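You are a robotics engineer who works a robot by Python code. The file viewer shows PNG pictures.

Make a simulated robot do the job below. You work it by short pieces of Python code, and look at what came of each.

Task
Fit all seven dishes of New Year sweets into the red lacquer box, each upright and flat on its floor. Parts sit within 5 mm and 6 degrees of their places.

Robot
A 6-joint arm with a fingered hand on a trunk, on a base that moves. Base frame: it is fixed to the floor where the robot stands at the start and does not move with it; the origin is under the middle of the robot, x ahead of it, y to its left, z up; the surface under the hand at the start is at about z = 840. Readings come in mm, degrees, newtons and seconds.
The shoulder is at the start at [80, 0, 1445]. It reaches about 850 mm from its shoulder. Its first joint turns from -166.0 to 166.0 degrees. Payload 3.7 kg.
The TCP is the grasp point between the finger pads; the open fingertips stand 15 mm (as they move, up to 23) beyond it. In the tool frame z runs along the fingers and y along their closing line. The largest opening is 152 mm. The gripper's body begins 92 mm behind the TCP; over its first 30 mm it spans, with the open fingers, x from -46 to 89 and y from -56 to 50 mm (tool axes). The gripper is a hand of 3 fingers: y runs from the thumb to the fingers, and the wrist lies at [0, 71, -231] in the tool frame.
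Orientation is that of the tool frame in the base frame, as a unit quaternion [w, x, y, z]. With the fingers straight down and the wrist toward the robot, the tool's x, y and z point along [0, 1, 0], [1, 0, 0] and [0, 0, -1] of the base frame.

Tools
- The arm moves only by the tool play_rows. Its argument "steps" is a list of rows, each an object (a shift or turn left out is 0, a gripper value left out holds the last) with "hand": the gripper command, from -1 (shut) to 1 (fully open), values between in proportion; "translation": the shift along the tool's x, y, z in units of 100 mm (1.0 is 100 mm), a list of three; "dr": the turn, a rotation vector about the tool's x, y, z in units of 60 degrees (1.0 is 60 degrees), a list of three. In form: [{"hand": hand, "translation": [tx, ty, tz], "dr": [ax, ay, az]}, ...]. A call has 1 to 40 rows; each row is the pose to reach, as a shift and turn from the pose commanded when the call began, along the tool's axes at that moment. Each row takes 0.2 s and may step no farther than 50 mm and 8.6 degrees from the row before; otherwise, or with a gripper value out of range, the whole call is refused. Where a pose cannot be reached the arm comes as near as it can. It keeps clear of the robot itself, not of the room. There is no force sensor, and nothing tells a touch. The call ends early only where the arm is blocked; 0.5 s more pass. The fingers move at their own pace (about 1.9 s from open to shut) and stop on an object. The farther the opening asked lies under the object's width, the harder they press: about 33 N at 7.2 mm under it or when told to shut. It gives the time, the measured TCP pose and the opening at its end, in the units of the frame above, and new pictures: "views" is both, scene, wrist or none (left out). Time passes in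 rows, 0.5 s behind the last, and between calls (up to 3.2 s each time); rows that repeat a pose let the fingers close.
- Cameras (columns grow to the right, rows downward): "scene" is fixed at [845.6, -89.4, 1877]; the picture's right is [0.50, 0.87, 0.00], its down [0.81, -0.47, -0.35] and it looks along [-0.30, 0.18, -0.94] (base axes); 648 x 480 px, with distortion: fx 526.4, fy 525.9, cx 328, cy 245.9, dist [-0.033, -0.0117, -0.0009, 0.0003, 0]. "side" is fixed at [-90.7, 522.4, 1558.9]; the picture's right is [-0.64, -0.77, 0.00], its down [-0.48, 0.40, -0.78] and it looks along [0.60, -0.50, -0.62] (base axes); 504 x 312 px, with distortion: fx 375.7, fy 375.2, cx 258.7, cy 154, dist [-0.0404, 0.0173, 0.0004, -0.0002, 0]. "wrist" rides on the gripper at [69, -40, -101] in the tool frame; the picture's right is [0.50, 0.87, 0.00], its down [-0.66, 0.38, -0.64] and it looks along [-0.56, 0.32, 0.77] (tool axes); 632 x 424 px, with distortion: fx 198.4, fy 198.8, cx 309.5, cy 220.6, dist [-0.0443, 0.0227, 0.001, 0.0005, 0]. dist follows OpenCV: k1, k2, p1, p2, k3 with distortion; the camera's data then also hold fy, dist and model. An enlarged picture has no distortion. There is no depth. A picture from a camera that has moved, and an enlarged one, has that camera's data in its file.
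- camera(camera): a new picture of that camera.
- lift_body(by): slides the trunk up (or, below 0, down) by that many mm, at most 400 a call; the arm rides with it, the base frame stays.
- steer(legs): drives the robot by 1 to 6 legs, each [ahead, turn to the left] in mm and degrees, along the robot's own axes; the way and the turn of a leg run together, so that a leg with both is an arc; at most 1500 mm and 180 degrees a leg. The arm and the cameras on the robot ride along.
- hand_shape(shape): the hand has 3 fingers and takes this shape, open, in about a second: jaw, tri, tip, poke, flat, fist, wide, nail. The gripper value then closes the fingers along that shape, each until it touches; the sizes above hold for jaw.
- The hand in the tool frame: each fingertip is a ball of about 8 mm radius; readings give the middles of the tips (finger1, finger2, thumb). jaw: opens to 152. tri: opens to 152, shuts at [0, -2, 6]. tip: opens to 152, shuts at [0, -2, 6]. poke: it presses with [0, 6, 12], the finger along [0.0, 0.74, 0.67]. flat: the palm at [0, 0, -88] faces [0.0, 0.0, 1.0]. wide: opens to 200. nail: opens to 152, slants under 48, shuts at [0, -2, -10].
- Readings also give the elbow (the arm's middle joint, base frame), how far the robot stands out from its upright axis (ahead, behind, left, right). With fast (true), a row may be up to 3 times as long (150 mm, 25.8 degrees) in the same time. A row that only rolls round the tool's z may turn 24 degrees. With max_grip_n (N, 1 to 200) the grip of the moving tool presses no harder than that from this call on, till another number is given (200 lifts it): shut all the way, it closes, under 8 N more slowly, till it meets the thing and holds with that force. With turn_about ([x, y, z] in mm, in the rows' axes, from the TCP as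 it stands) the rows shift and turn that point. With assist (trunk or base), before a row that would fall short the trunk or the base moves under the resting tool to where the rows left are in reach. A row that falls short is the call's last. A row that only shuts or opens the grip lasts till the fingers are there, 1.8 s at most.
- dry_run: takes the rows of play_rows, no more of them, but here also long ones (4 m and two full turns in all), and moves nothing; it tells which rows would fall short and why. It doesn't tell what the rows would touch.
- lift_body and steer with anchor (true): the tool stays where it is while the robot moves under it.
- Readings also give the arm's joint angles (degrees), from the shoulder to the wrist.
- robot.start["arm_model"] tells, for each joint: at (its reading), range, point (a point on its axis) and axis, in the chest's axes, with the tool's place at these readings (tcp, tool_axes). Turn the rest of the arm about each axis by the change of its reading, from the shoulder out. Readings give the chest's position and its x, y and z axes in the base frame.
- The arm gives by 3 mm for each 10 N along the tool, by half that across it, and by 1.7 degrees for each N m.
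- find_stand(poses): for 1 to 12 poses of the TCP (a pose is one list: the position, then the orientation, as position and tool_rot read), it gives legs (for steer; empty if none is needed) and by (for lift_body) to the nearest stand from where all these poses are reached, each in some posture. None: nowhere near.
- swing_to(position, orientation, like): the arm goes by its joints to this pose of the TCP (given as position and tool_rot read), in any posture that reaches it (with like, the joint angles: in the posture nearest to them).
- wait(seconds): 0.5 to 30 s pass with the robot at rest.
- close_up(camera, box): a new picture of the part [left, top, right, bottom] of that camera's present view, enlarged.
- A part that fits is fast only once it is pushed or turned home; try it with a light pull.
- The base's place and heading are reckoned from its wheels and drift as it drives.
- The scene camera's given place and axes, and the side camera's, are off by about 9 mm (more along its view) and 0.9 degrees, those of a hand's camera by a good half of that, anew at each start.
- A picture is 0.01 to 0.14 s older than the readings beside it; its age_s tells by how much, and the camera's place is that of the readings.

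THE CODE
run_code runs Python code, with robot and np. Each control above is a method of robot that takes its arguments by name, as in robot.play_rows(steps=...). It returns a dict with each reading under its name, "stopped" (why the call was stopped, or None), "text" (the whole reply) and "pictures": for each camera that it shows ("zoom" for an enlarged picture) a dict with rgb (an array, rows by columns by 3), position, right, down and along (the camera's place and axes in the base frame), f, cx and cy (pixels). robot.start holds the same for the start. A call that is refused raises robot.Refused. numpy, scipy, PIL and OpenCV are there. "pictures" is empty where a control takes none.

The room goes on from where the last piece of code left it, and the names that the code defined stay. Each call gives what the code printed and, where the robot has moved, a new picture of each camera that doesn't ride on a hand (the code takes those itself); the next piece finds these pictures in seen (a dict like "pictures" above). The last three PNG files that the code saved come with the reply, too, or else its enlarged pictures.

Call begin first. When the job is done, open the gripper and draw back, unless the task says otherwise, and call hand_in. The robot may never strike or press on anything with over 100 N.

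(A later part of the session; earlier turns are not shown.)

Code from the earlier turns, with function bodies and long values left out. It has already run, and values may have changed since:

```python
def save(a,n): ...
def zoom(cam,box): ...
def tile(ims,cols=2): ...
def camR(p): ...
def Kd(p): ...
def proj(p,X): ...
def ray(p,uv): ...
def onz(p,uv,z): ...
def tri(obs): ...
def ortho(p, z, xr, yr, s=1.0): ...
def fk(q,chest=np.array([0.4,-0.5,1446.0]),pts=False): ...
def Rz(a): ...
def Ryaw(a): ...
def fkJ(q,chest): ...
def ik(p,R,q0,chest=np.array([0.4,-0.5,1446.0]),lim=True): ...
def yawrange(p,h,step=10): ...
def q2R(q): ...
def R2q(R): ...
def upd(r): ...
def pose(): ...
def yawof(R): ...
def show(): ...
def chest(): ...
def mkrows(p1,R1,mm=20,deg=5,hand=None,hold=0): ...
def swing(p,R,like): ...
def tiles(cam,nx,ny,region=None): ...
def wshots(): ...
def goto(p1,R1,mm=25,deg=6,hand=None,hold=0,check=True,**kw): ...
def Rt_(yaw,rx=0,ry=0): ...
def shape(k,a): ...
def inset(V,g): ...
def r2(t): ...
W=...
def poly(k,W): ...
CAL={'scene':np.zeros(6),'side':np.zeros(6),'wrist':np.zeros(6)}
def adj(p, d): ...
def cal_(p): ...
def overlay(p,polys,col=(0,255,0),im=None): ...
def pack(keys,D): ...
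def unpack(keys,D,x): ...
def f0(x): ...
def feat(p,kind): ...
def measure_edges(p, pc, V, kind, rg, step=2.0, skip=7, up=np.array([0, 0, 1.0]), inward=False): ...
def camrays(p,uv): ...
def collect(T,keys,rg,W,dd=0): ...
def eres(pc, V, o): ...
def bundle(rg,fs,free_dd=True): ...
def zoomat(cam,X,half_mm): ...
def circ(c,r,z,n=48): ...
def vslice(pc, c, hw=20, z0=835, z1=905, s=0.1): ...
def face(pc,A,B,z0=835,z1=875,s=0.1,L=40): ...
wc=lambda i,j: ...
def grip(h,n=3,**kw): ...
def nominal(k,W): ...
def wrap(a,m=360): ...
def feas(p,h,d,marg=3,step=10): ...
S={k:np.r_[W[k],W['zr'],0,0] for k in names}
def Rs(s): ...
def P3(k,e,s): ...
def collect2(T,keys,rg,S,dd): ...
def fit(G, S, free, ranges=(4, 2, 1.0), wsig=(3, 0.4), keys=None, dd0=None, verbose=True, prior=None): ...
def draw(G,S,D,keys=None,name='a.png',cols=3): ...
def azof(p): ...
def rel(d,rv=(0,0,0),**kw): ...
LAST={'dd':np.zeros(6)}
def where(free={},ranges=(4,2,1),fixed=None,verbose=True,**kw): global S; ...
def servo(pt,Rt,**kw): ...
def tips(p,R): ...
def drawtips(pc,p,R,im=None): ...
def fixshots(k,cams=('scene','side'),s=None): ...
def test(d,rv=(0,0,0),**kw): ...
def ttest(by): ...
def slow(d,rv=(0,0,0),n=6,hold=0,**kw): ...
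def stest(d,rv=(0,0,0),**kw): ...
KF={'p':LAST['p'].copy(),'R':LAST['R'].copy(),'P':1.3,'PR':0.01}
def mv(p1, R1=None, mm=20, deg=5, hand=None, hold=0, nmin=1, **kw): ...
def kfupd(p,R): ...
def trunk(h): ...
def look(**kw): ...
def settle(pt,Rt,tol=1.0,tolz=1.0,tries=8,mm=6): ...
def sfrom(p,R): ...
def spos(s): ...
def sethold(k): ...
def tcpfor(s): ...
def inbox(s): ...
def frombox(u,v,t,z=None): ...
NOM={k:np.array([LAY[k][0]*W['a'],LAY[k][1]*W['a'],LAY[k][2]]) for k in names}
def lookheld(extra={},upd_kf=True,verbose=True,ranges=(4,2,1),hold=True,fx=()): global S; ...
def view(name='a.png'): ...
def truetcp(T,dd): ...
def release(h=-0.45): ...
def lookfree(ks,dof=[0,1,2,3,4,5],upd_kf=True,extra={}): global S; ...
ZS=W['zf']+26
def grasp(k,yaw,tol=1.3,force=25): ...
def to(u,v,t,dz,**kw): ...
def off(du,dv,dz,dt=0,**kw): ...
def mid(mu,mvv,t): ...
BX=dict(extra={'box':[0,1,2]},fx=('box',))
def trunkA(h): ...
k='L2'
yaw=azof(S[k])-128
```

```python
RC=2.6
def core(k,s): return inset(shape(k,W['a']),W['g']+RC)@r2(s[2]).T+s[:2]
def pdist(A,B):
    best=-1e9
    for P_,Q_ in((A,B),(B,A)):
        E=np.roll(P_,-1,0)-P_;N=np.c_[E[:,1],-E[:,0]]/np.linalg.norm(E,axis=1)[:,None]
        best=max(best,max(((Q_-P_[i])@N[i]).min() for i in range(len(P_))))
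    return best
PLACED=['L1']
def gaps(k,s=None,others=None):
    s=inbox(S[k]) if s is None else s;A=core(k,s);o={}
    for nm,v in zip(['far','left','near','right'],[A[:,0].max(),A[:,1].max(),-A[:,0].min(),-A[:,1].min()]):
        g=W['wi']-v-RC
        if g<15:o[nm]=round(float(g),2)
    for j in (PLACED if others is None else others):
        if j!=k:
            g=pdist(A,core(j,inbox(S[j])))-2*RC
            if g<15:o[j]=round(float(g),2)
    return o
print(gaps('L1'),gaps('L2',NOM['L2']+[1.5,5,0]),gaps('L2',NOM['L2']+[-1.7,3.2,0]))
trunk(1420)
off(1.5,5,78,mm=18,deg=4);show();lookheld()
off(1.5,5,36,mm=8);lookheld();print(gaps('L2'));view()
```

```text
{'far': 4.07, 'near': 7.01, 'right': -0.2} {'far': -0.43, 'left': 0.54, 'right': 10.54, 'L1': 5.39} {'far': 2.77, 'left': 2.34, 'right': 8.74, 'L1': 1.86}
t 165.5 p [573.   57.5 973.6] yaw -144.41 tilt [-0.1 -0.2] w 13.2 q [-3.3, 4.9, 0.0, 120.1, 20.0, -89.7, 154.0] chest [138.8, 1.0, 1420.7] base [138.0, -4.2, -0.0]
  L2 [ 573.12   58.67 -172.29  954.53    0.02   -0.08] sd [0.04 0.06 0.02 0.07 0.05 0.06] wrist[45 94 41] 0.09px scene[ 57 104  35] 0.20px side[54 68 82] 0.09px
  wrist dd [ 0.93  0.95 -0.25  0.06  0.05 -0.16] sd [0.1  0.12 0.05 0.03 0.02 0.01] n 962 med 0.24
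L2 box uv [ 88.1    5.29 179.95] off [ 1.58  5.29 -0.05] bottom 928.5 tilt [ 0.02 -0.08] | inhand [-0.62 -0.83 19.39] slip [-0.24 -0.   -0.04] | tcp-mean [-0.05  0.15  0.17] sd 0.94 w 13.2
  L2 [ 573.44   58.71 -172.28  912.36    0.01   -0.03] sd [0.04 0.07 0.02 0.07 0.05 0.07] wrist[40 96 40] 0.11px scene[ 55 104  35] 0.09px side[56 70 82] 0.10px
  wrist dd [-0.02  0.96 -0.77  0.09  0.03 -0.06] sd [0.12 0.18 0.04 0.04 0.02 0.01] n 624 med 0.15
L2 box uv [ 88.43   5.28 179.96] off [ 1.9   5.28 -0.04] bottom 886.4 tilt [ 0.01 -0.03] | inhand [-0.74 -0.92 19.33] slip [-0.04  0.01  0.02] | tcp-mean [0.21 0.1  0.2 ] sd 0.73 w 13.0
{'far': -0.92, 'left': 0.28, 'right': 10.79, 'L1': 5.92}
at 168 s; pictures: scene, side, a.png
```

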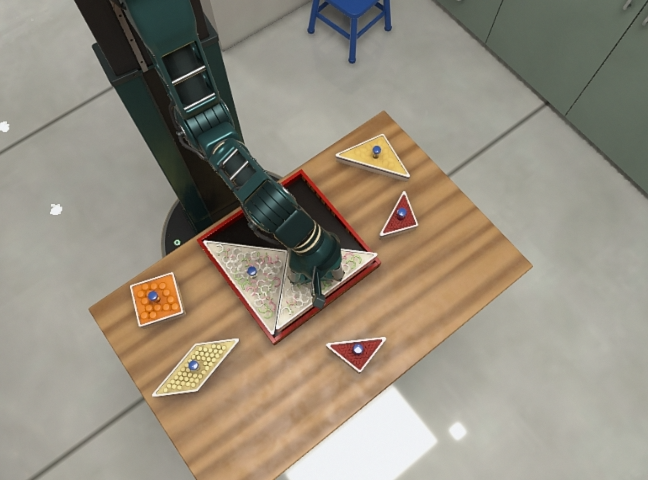

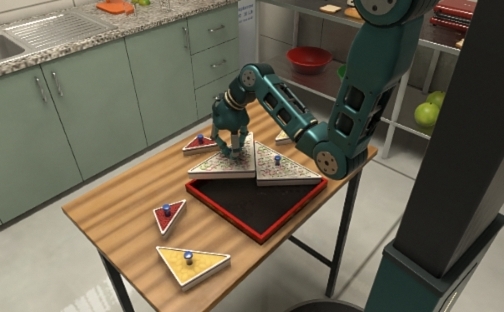

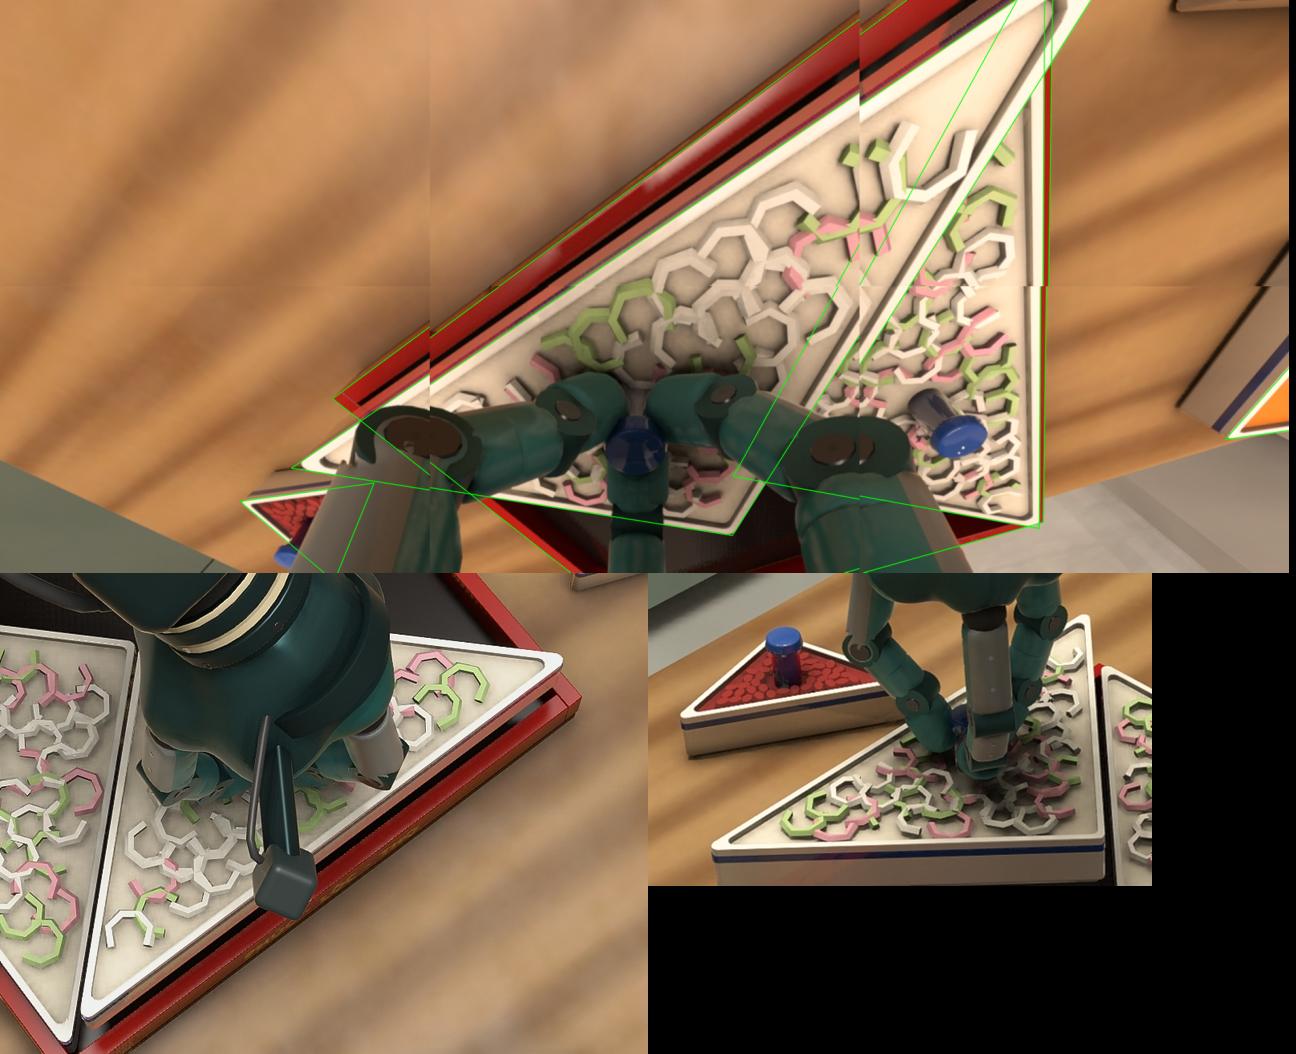

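```python
off(0.5,4.5,22,mm=4);lookheld(verbose=False);print(gaps('L2'))
off(-1.6,3.0,20.5,nmin=2);lookheld(verbose=False);print(gaps('L2'))
off(-1.6,3.0,13,mm=3);lookheld(verbose=False,upd_kf=False,hold=False);print(gaps('L2'))
view()
```

```text
L2 box uv [ 88.55   4.03 179.95] off [ 2.03  4.03 -0.05] bottom 872.0 tilt [-0.08 -0.05] | inhand [-0.65 -0.9  19.32] slip [-0.08 -0.01 -0.01] | tcp-mean [ 1.07 -0.13  0.  ] sd 0.62 w 13.0
{'far': -1.05, 'left': 1.54, 'right': 9.53, 'L1': 5.12}
L2 box uv [ 84.98   3.36 179.98] off [-1.55  3.36 -0.02] bottom 870.1 tilt [-0.12  0.  ] | inhand [-0.72 -0.94 19.29] slip [-0.03  0.06  0.01] | tcp-mean [-0.    0.24 -0.29] sd 0.55 w 13.0
{'far': 2.57, 'left': 2.19, 'right': 8.88, 'L1': 2.1}
L2 box uv [ 85.53   3.66 179.97] off [-1.    3.66 -0.03] bottom 863.0 tilt [-0.12 -0.03] | inhand [-0.7  -0.91 19.35] slip [ 0.   -0.05 -0.  ] | tcp-mean [0.53 0.81 0.13] sd 0.55 w 13.0
{'far': 2.0, 'left': 1.9, 'right': 9.17, 'L1': 2.71}
at 172 s; pictures: scene, side, a.png
```

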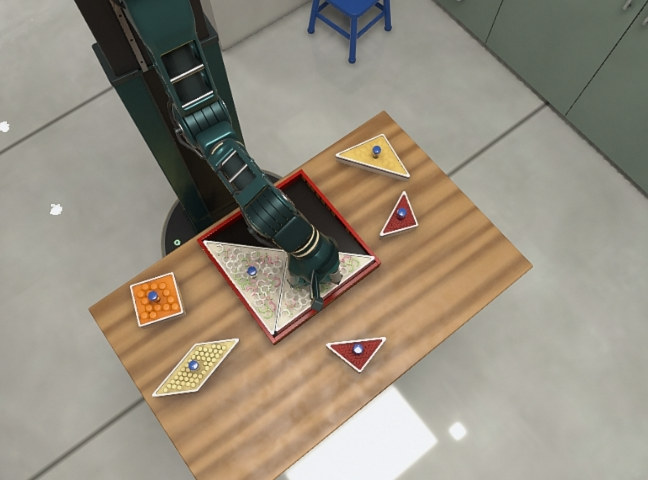

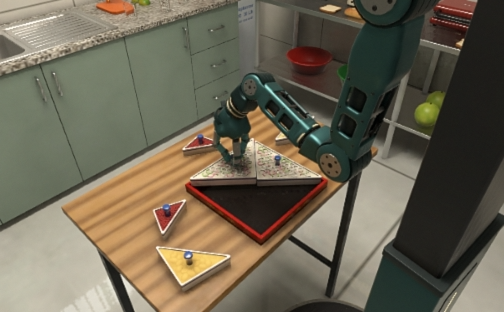

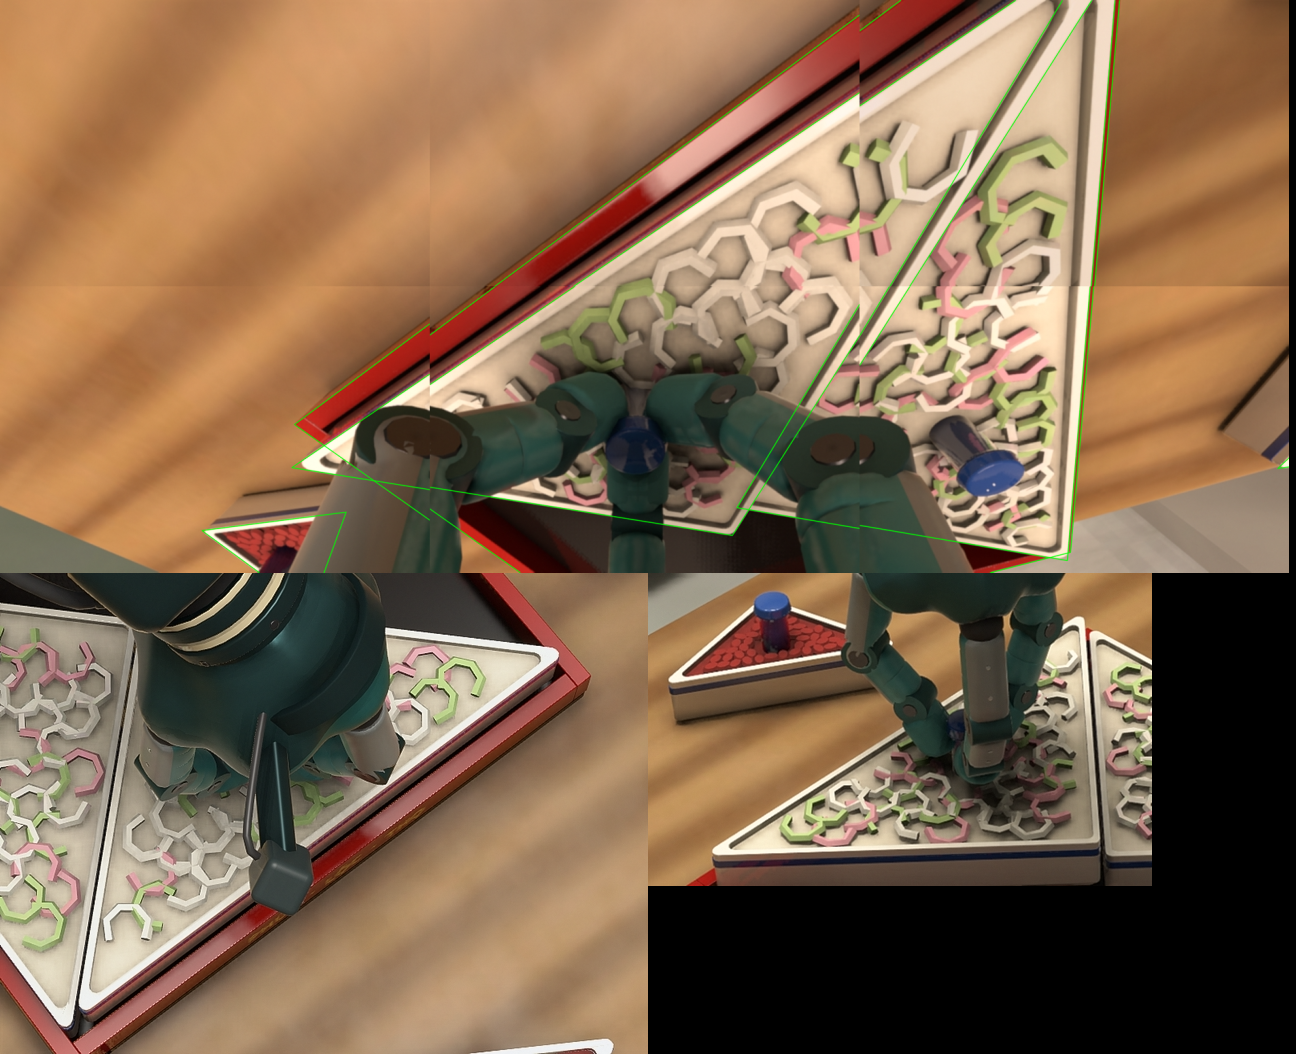

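```python
off(-0.8,2.2,2,mm=3);lookheld(verbose=False,upd_kf=False);print(gaps('L2'))
off(2.0,-1.8,-0.7,nmin=4);lookheld(upd_kf=False,hold=False,extra={'box':[0,1,2],'L1':[0,1,2]},fx=('box',));print(gaps('L2'),gaps('L1'))
view()
```

```text
L2 box uv [  85.66    1.48 -180.  ] off [-0.86  1.48  0.  ] bottom 851.2 tilt [ 0.21 -0.38] | inhand [-0.61 -0.88 19.31] slip [ 0.33 -0.36  0.  ] | tcp-mean [ 0.01 -0.56 -0.7 ] sd 0.56 w 13.4
{'far': 1.94, 'left': 4.06, 'right': 7.02, 'L1': 1.23}
  L2 [ 574.22   47.25 -172.34  877.2    -0.02    1.87] sd [0.05 0.1  0.03 0.14 0.09 0.19] wrist[ 9 92 14] 0.11px scene[ 46 102   0] 0.10px side[45 65  1] 0.17px scene[ 21 103   0] 0.08px side[12 66  0] 0.16px
  box [486.5   41.48   7.75 866.68   0.     0.  ] sd [0.05 0.06 0.03] wrist[18  0  0 66] 0.10px scene[1 0 0 0] 0.10px side[0 0 0 8] 0.05px scene[214 112  40   0] 0.09px side[256 164   7   8] 0.15px
  L1 [505.02 -44.59  97.77 875.94  -0.01  -0.02] sd [0.08 0.07 0.04] wrist[  0 112  43] 0.06px scene[ 0 24 52] 0.07px side[ 0 21 40] 0.07px scene[  0 119  35] 0.12px side[  0 120   8] 0.13px
  wrist dd [ 0.43  0.27  0.01 -0.09 -0.06  0.03] sd [0.27 0.3  0.07 0.08 0.05 0.03] n 449 med 0.11
L2 box uv [ 87.69  -6.11 179.92] off [ 1.17 -6.11 -0.08] bottom 851.2 tilt [-0.02  1.87] | inhand [ 3.02  1.11 17.77] slip [ 0.09  1.83 -0.07] | tcp-mean [-0.77 -0.31  0.39] sd 0.56 w 13.1
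{'far': -0.27, 'left': 11.7, 'right': -0.63, 'L1': -6.47} {'far': -1.23, 'near': 12.3, 'right': -0.24}
at 175 s; pictures: scene, side, a.png
```

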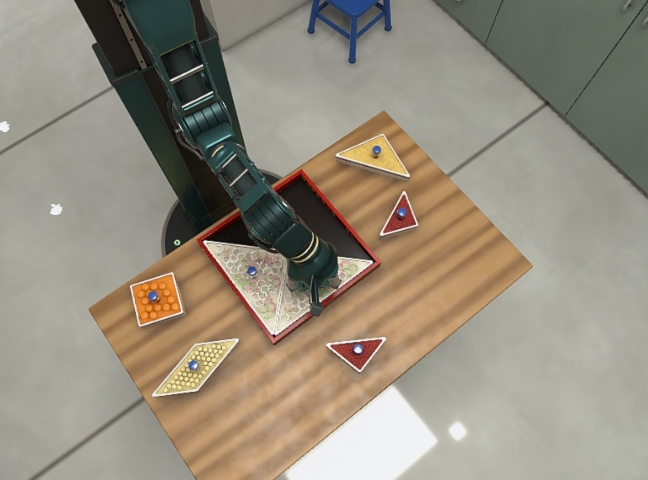

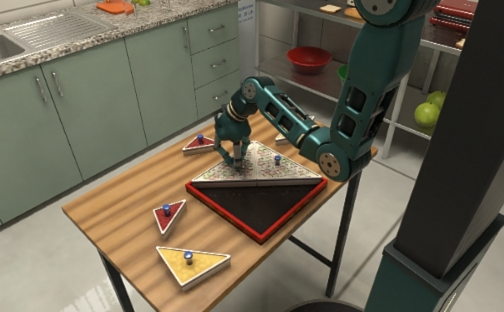

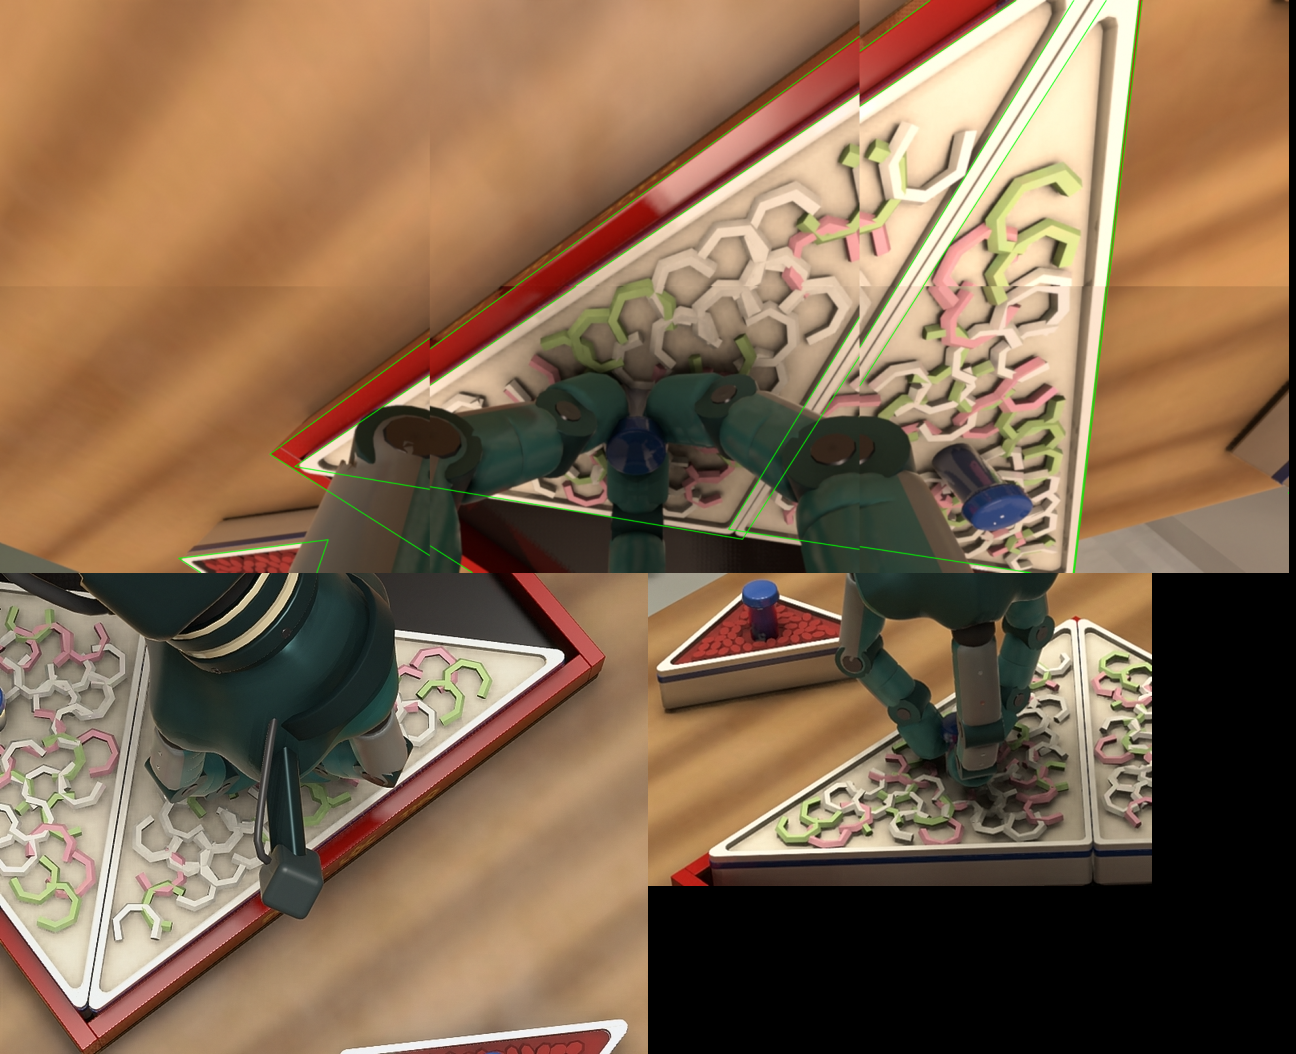

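```python
def collect2(T,keys,rg,S,dd):
    obs={}
    for p in T:
        pc=adj(p,CAL[p['cam']]+dd)
        for k in keys:
            inb=k!='box' and np.abs(inbox(S[k])[:2]).max()<135 and S[k][3]<ZS+45
            for e in 'oi':
                if e=='i' and k[0]=='L' and not inb: continue
                m=measure_edges(p,pc,P3(k,e,S[k]),'r' if k=='box' else 'w',min(rg,2.0) if inb else rg,inward=(e=='i'),skip=9 if e=='o' else 5,up=Rs(S[k])[:,2])
                if len(m): obs.setdefault((k,e),[]).append(np.c_[m[:,0],camrays(p,m[:,1:3]),np.full(len(m),p['f']),m[:,3]])
    return {k:np.vstack(v) for k,v in obs.items()}
S['L1']=np.array([499.87,-45.13,97.7,875.94,0,0]);S['L2']=frombox(*(NOM['L2']+[1,-1.8,0]))
S,D=fit(LAST['G'],S,{'L2':[0,1,2,3,4,5],'box':[0,1,2],'L1':[0,1,2]},ranges=(2,1.5,1),wsig=(1.2,0.15));LAST['D']=D
for j in('L1','L2'): print(j,wrap(inbox(S[j])-NOM[j]),gaps(j))
view()
```

```text
L2 [573.67  51.68 187.72 875.99  -0.    -0.02] sd [0.03 0.07 0.02 0.06 0.04 0.07] wrist[ 43 118  63] 0.28px scene[ 51 181  67] 0.30px side[ 40 135 140] 0.13px scene[ 37 173  68] 0.17px side[  9 136 140] 0.12px
  box [486.51  41.5    7.76 866.68   0.     0.  ] sd [0.05 0.06 0.03] wrist[18  0  0 66] 0.08px scene[2 0 0 0] 0.11px side[0 0 0 8] 0.05px scene[216 113  39   0] 0.08px side[256 165   7   8] 0.15px
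  L1 [500.24 -45.15  97.73 875.94   0.     0.  ] sd [0.08 0.05 0.03] wrist[  7 222  16] 0.37px scene[ 4 44 50] 0.33px side[ 9 39 42] 0.28px scene[106 221  24] 0.30px side[128 236  11] 0.11px
  wrist dd [-0.06  0.73  0.07  0.02  0.    0.04] sd [0.17 0.21 0.05 0.06 0.03 0.02] n 673 med 0.31
L1 [ 1.9  -1.2  -0.03] {'far': 3.66, 'near': 7.41, 'right': -0.18}
L2 [ 1.21 -1.69 -0.04] {'far': -0.23, 'left': 7.25, 'right': 3.82, 'L1': 0.26}
at 175 s; pictures: a.png
```

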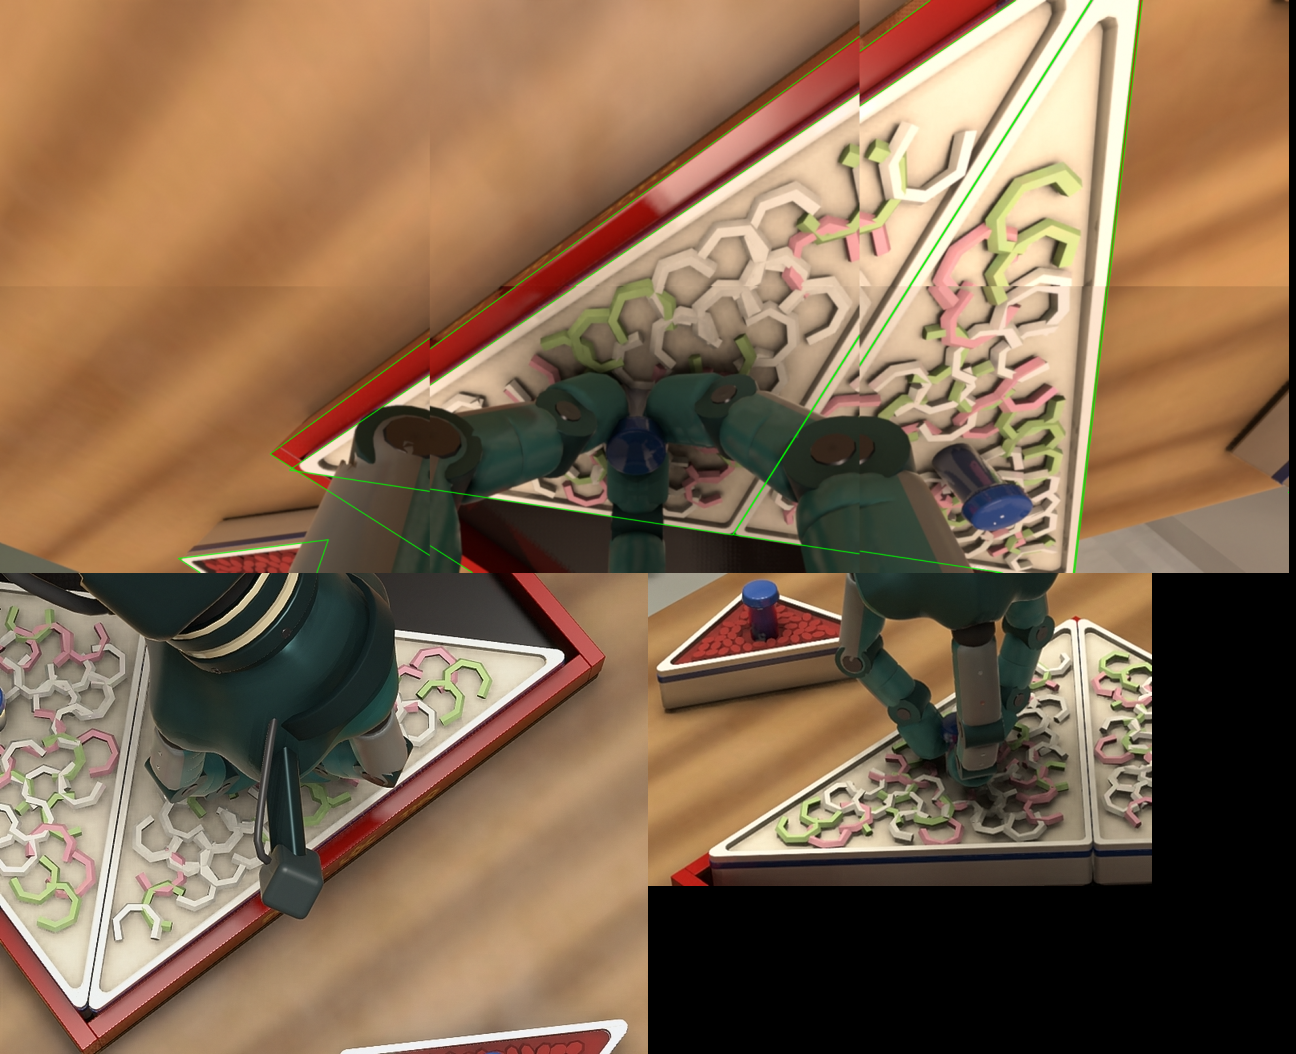

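```python
release();lookfree(['L2']);PLACED.append('L2')
mv(KF['p']+[0,0,30],mm=8);trunk(1472)
k='M';yaw=azof(S[k])-158;print(yaw)
mv((*S[k][:2],945),Ryaw(yaw),mm=22,deg=5);show();look()
if grasp(k,yaw):
    mv(KF['p']+[0,0,12],mm=4);lookheld()
view()
```

```text
opened 42.4
  L2 [573.69  51.63 187.72 875.97  -0.02  -0.03] sd [0.03 0.07 0.03 0.06 0.05 0.08] wrist[37 63 90] 0.28px scene[ 41 145  68] 0.33px side[ 28 121  97] 0.11px
  wrist dd [ 0.06  0.58  0.01  0.09  0.05 -0.17] sd [0.16 0.2  0.04 0.06 0.03 0.02] n 622 med 0.31
L2 box uv [ 87.75  -1.74 179.96] off [ 1.22 -1.74 -0.04] bottom 850.0 tilt [-0.02 -0.03]
  tcp [574.62  50.22 894.26] yaw -144.40 tcp-mean [ 0.3  -0.47 -0.25]
-95.43579673358494
t 183.6 p [385.5 320.  947.1] yaw -95.50 tilt [-0.13 -0.22] w 43.1 q [-57.5, 0.5, 0.0, 107.4, 17.8, -72.2, 153.0] chest [137.2, 0.3, 1472.0] base [138.0, -4.2, -0.0]
  tcp [384.25 320.77 946.09] yaw -95.47 tilt [-0.22 -0.37] | mean [384.17 320.87 945.82] sd 0.99 | t-r [-1.25  0.77 -1.01]
  tcp [385.43 321.67 907.88] yaw -95.51 tilt [-0.03  0.2 ] | mean [384.58 321.38 908.02] sd 0.75 | t-r [-0.97 -0.33  1.18]
  tcp [383.2  321.81 888.36] yaw -95.48 tilt [0.   0.22] | mean [383.7  321.35 888.2 ] sd 0.63 | t-r [-0.6   0.51  0.86]
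closed 11.7 [[11.5, 6.5, 5.4], [-11.2, 7.9, 4.6], [1.1, -10.9, 5.2]]
  M [382.52 320.59 131.86 868.67   0.2    0.19] sd [0.08 0.06 0.05 0.14 0.23 0.22] wrist[13 90 42] 0.39px scene[ 25 120  67] 0.17px side[34 74 38] 0.26px
  wrist dd [-0.33  0.75 -0.42 -0.06  0.01 -0.07] sd [0.18 0.35 0.18 0.08 0.07 0.07] n 293 med 0.38
M box uv [-65.35 290.58 124.1 ] off [  21.18 -155.95  -10.9 ] bottom 842.7 tilt [0.2  0.19]
  tcp [383.49 322.14 888.23] yaw -95.49 tcp-mean [-0.21  0.78  0.03]
inhand [-0.82  1.7  19.55]
  M [382.81 321.42 131.93 880.76   0.66   0.21] sd [0.08 0.06 0.05 0.14 0.23 0.22] wrist[10 80 35] 0.38px scene[ 26 121  67] 0.13px side[34 76 38] 0.27px
  wrist dd [ 0.17  0.05  1.44  0.    0.09 -0.09] sd [0.19 0.36 0.2  0.08 0.07 0.08] n 299 med 0.37
M box uv [-64.95 291.36 124.17] off [  21.57 -155.17  -10.83] bottom 854.8 tilt [0.66 0.21] | inhand [-0.91  1.72 19.39] slip [0.46 0.02 0.1 ] | tcp-mean [ 0.13  1.23 -0.04] sd 0.56 w 12.3
at 192 s; pictures: scene, side, a.png
```

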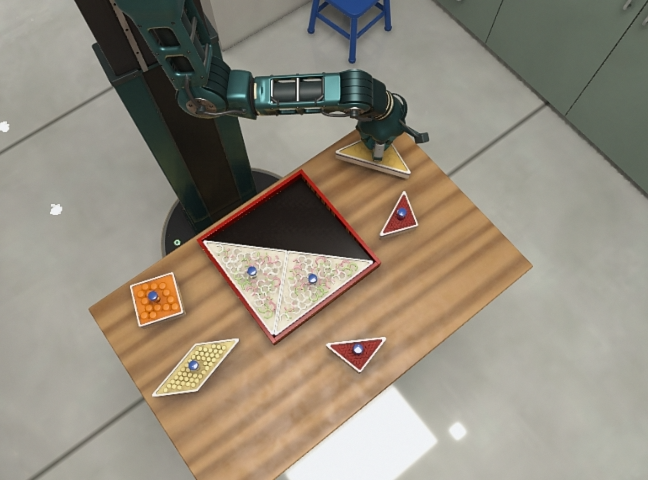

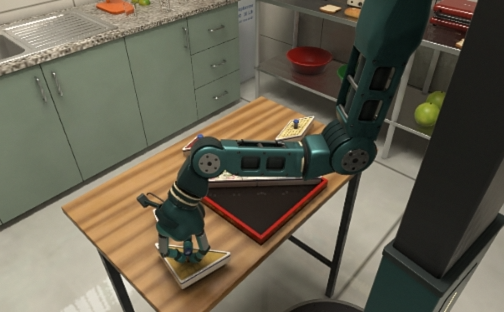

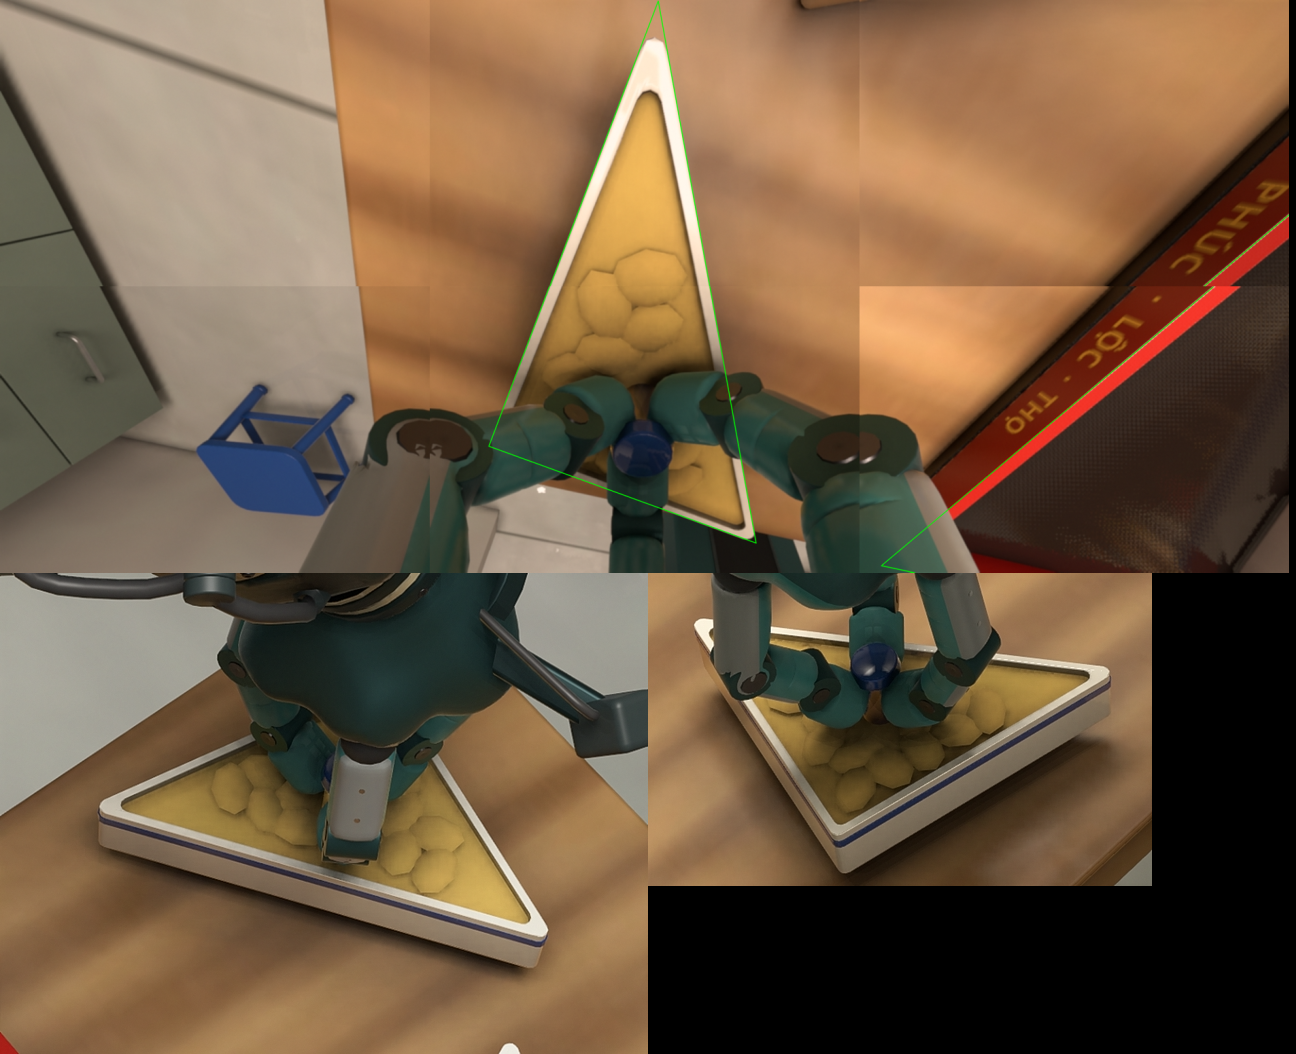

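```python
mv(KF['p']+[0,0,55],mm=12)
off(8,-8,58,mm=18,deg=4);show();lookheld(verbose=False)
off(8,-8,26,mm=8);lookheld(verbose=False);print(gaps('M'))
if min(gaps('M').values())>4:
    off(7,-7,3,mm=5);lookheld();print(gaps('M'))
view()
```

```text
t 196.6 p [399.4 110.  953.7] yaw -84.84 tilt [ 0.24 -0.22] w 12.3 q [-12.1, -17.2, 0.0, 125.8, 40.1, -99.7, 107.2] chest [137.2, 0.1, 1472.0] base [138.0, -4.2, -0.0]
M box uv [-77.89  78.56 134.69] off [ 8.63 -7.96 -0.31] bottom 909.0 tilt [0.1 0.1] | inhand [-0.62  1.63 19.39] slip [-0.06 -0.1  -0.13] | tcp-mean [ 0.22 -0.02  0.57] sd 0.78 w 12.3
M box uv [-79.76  79.32 135.12] off [ 6.77 -7.2   0.12] bottom 873.8 tilt [-0.17 -0.  ] | inhand [-0.65  1.64 19.64] slip [-0.16 -0.15 -0.03] | tcp-mean [-0.85  0.43 -1.26] sd 0.65 w 12.3
{'left': 8.11, 'near': 7.76}
  M [397.08 109.61 142.75 878.46  -0.47   0.43] sd [0.05 0.05 0.03 0.07 0.1  0.13] wrist[23 88 50] 0.32px scene[ 29 128  73] 0.20px side[46 69 84] 0.11px
  wrist dd [-2.   -0.4   0.35 -0.13  0.02 -0.13] sd [0.08 0.16 0.07 0.04 0.03 0.03] n 510 med 0.28
M box uv [-79.42  79.56 134.99] off [ 7.11 -6.97 -0.01] bottom 852.5 tilt [-0.47  0.43] | inhand [-0.68  1.69 19.27] slip [-0.36  0.4  -0.13] | tcp-mean [ 0.1   0.1  -0.65] sd 0.57 w 12.2
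{'left': 8.03, 'near': 8.16}
at 200 s; pictures: scene, side, a.png
```

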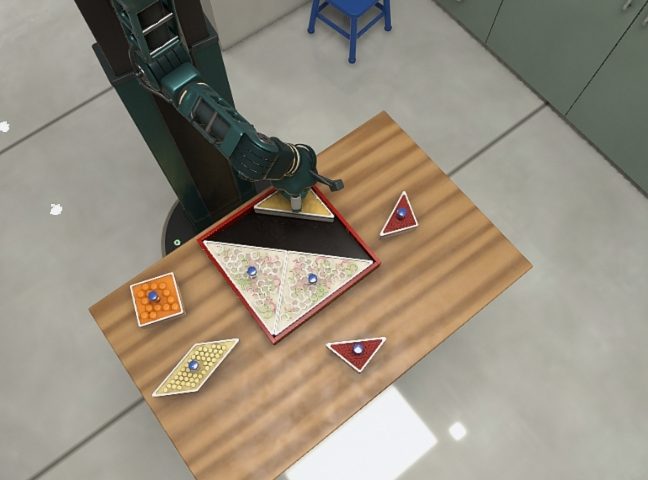

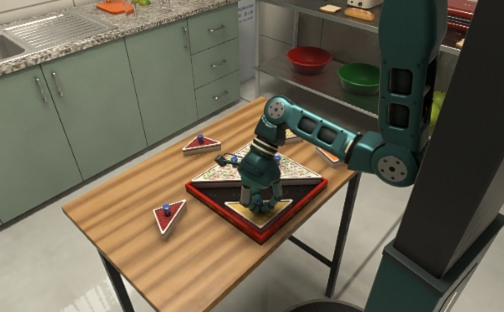

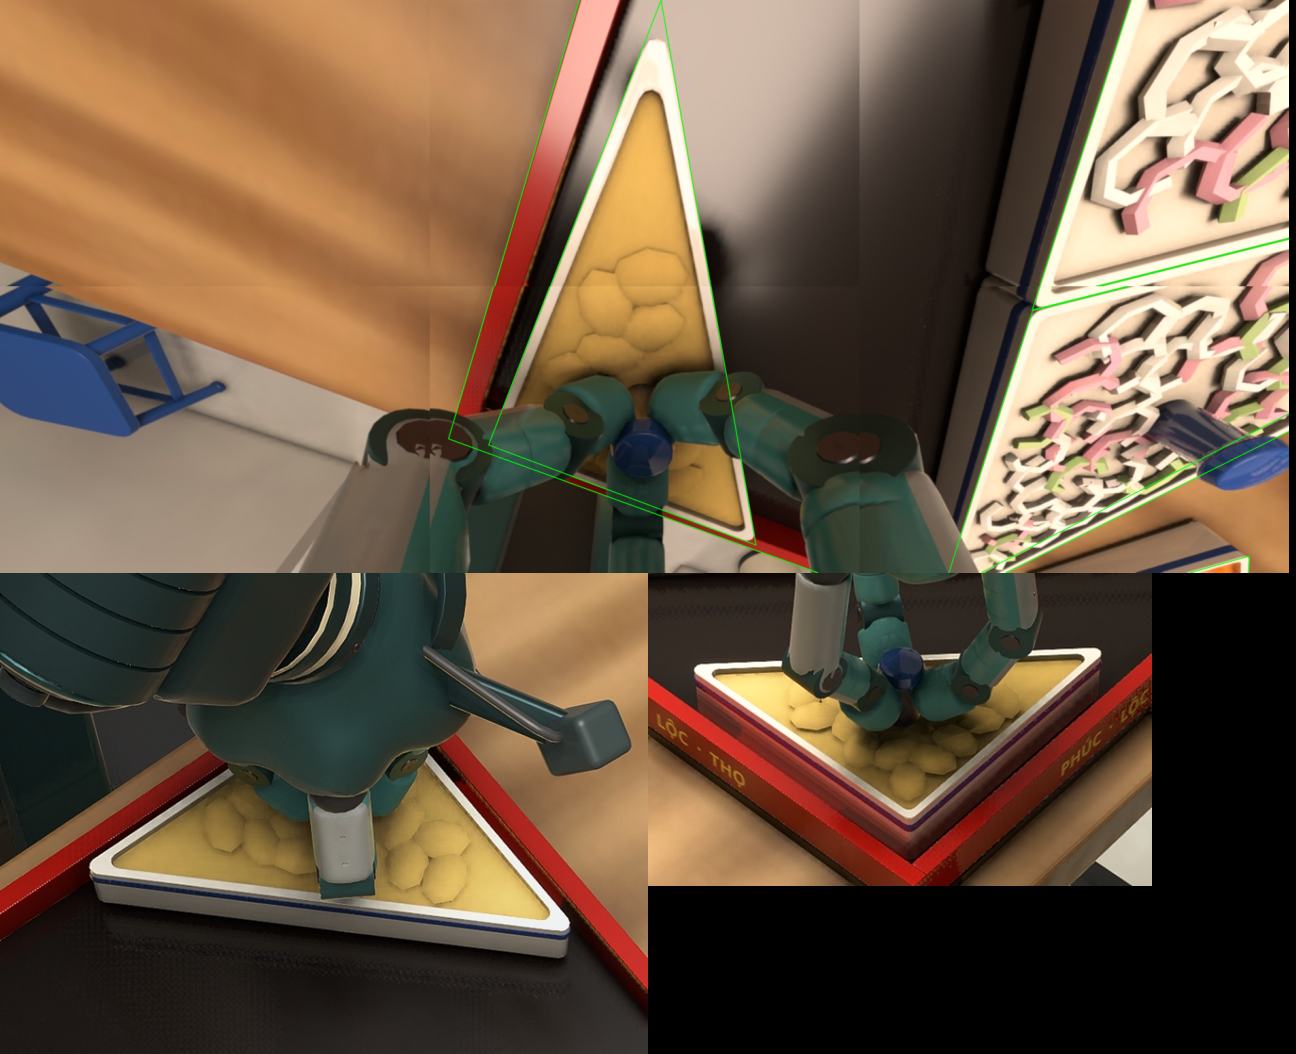

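```python
off(1,-1,1.5,mm=2.5);off(-2,2,-0.7,nmin=4);lookheld(upd_kf=False,hold=False,**BX);print(gaps('M'));view()
```

```text
M [388.62 116.77 142.75 875.85  -0.07  -0.06] sd [0.05 0.05 0.03 0.07 0.1  0.14] wrist[12 90 56] 0.41px scene[ 28 129  73] 0.16px side[39 67 84] 0.13px scene[ 22 116  70] 0.12px side[23 61 71] 0.13px
  box [486.51  41.53   7.76 866.68   0.     0.  ] sd [0.06 0.04 0.04] wrist[21 34  0  0] 0.14px scene[68 33  0  0] 0.20px side[70 32  0  0] 0.14px scene[103 124  78   0] 0.15px side[153 127   8   8] 0.17px
  wrist dd [-1.16 -0.67  0.57 -0.04  0.08 -0.07] sd [0.1  0.16 0.1  0.04 0.04 0.03] n 449 med 0.27
M box uv [-86.84  87.77 134.99] off [-0.31  1.25 -0.01] bottom 849.8 tilt [-0.07 -0.06] | inhand [-0.51  1.8  19.37] slip [-0.3   0.14  0.01] | tcp-mean [ 1.52 -0.48  0.7 ] sd 0.58 w 12.0
{'left': -0.18, 'near': 0.75}
at 204 s; pictures: scene, side, a.png
```

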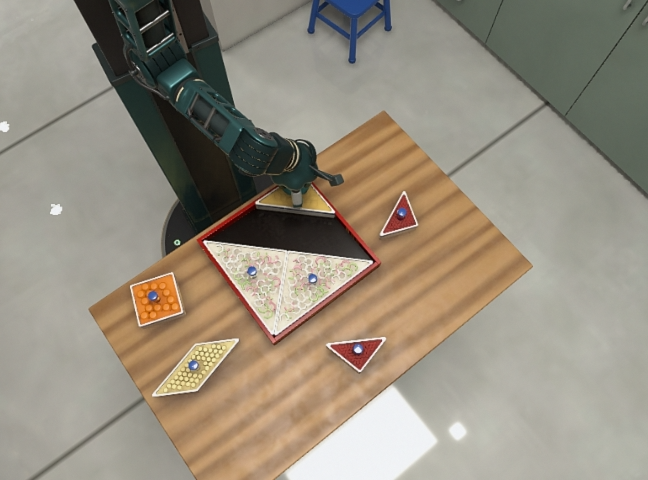

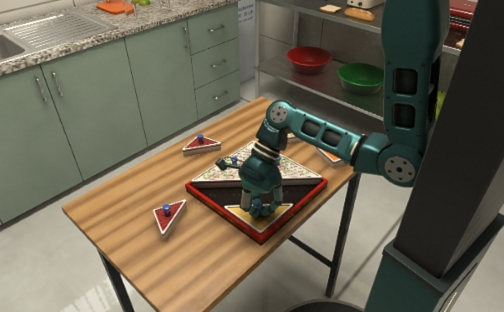

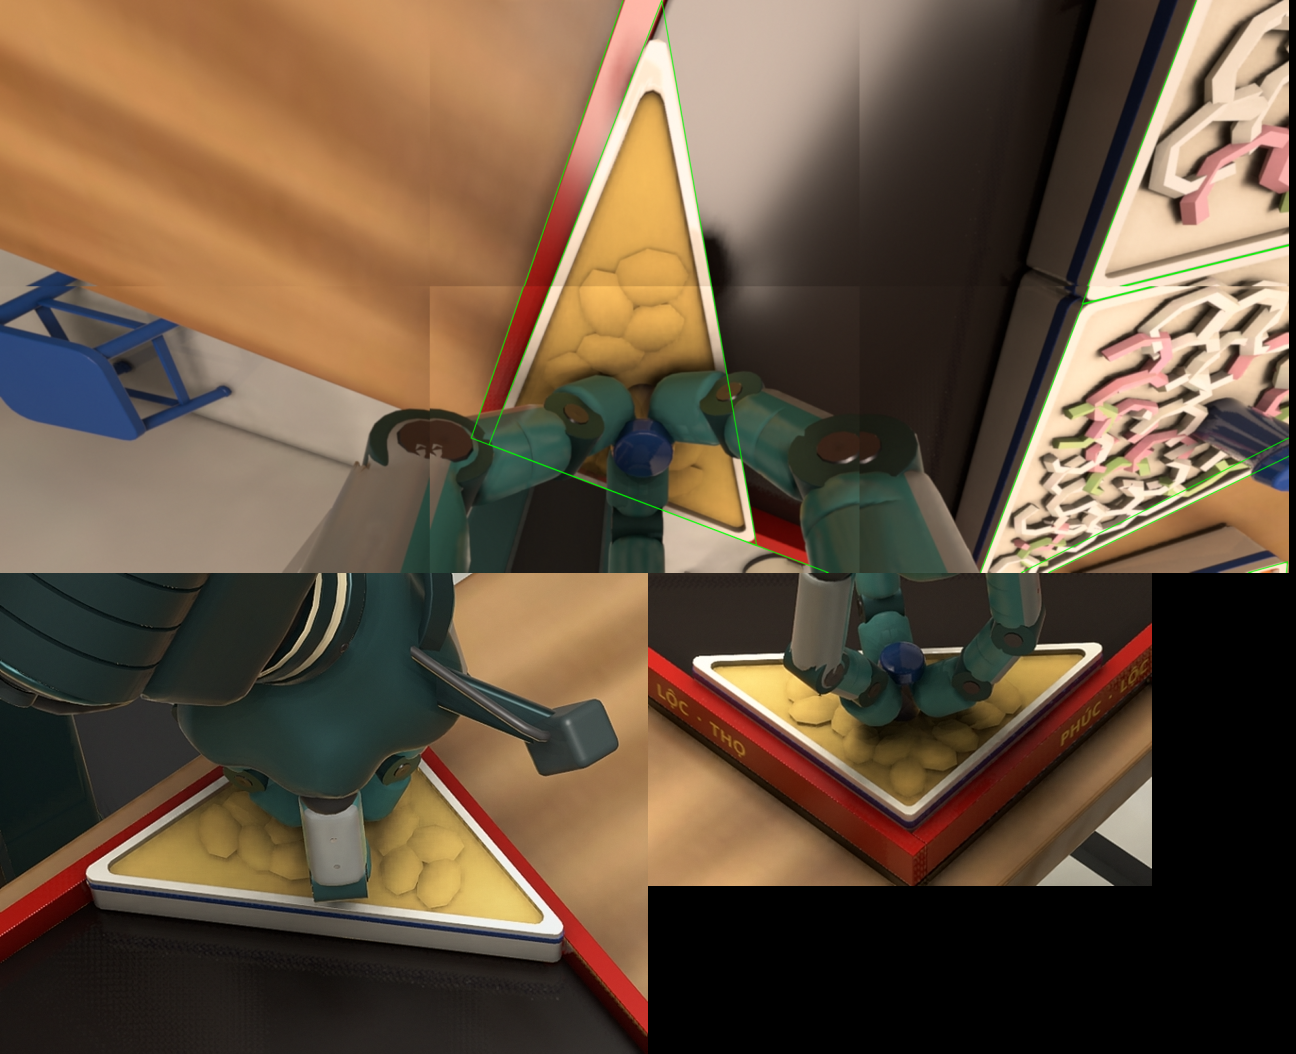

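```python
off(-2.8,1.7,-0.3,nmin=3);lookheld(upd_kf=False,hold=False,verbose=False,**BX);print(gaps('M'),S['box'])
release();lookfree(['M']);PLACED.append('M');print(gaps('M'))
mv(KF['p']+[0,0,50],mm=10)
k='P';yaw=azof(S[k])-108;print(yaw)
mv((560,-170,950),Ryaw(yaw),mm=22,deg=5);trunkA(1425)
mv((*S[k][:2],935),Ryaw(yaw),mm=18);show();look()
if grasp(k,yaw):
    mv(KF['p']+[0,0,12],mm=4);lookheld()
view()
```

```text
M box uv [-87.21  87.82 134.98] off [-0.69  1.3  -0.02] bottom 849.9 tilt [-0.23 -0.12] | inhand [-0.48  1.88 19.33] slip [-0.47  0.14 -0.04] | tcp-mean [ 1.81 -0.02  0.37] sd 0.59 w 12.0
{'left': -0.24, 'near': 0.37} [486.48  41.53   7.76 866.68   0.     0.  ]
opened 41.3
  M [388.25 116.7  142.74 875.84  -0.06  -0.06] sd [0.06 0.06 0.04 0.08 0.12 0.16] wrist[ 11 100  48] 0.40px scene[ 25 129  65] 0.13px side[38 79 70] 0.12px
  wrist dd [-1.74 -0.01 -0.74 -0.07  0.11 -0.03] sd [0.1  0.17 0.09 0.04 0.03 0.04] n 425 med 0.28
M box uv [-87.17  87.75 134.98] off [-0.65  1.22 -0.02] bottom 849.8 tilt [-0.06 -0.06]
  tcp [386.72 119.58 895.01] yaw -84.40 tcp-mean [0.22 0.81 0.07]
{'left': -0.16, 'near': 0.4}
-138.2762983989872
t 215.1 p [ 608.6 -227.5  935.1] yaw -138.16 tilt [0.09 0.21] w 41.7 q [39.1, 24.9, 0.0, 80.6, 39.9, -96.2, 106.8] chest [138.7, -0.6, 1425.7] base [138.0, -4.2, -0.0]
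  tcp [ 608.24 -227.56  936.09] yaw -138.02 tilt [0.06 0.22] | mean [ 608.27 -227.5   935.99] sd 1.08 | t-r [-0.36 -0.06  0.99]
  tcp [ 608.57 -226.17  907.35] yaw -138.52 tilt [0.45 0.05] | mean [ 608.57 -226.54  907.75] sd 0.79 | t-r [-2.13  0.33  1.45]
  tcp [ 607.42 -226.62  889.17] yaw -138.51 tilt [ 0.27 -0.34] | mean [ 608.19 -226.8   888.47] sd 0.65 | t-r [-1.28  0.88  0.07]
closed 11.1 [[11.3, 7.4, 6.1], [-9.8, 5.7, 4.6], [0.6, -13.3, 5.9]]
  P [ 607.77 -226.89  -67.97  867.74    0.03   -0.02] sd [0.04 0.09 0.03 0.09 0.08 0.23] wrist[ 6 16 31 30] 0.18px scene[54 67 59 26] 0.36px side[19 67 72 29] 0.18px
  wrist dd [-0.11  1.6   1.86 -0.   -0.06 -0.21] sd [0.28 0.29 0.2  0.11 0.07 0.03] n 366 med 0.15
P box uv [  83.93 -282.34  -75.73] off [-178.73  110.11   14.27] bottom 841.7 tilt [ 0.03 -0.02]
  tcp [ 607.67 -226.67  888.07] yaw -138.49 tcp-mean [-0.52  0.12 -0.4 ]
inhand [ 0.27 -0.04 20.33]
  P [ 607.9  -226.99  -68.04  879.1     0.98    0.32] sd [0.04 0.09 0.03 0.09 0.07 0.21] wrist[10 30 31 33] 0.24px scene[51 67 59 26] 0.40px side[19 66 72 27] 0.20px
  wrist dd [ 0.48 -0.04  0.26  0.01 -0.02 -0.15] sd [0.21 0.23 0.16 0.07 0.04 0.02] n 549 med 0.22
P box uv [  84.05 -282.46  -75.8 ] off [-178.61  109.99   14.2 ] bottom 853.1 tilt [0.98 0.32] | inhand [ 0.14 -0.16 20.48] slip [ 0.9   0.31 -0.06] | tcp-mean [-0.29 -0.12 -0.67] sd 0.57 w 10.8
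at 222 s; pictures: scene, side, a.png
```

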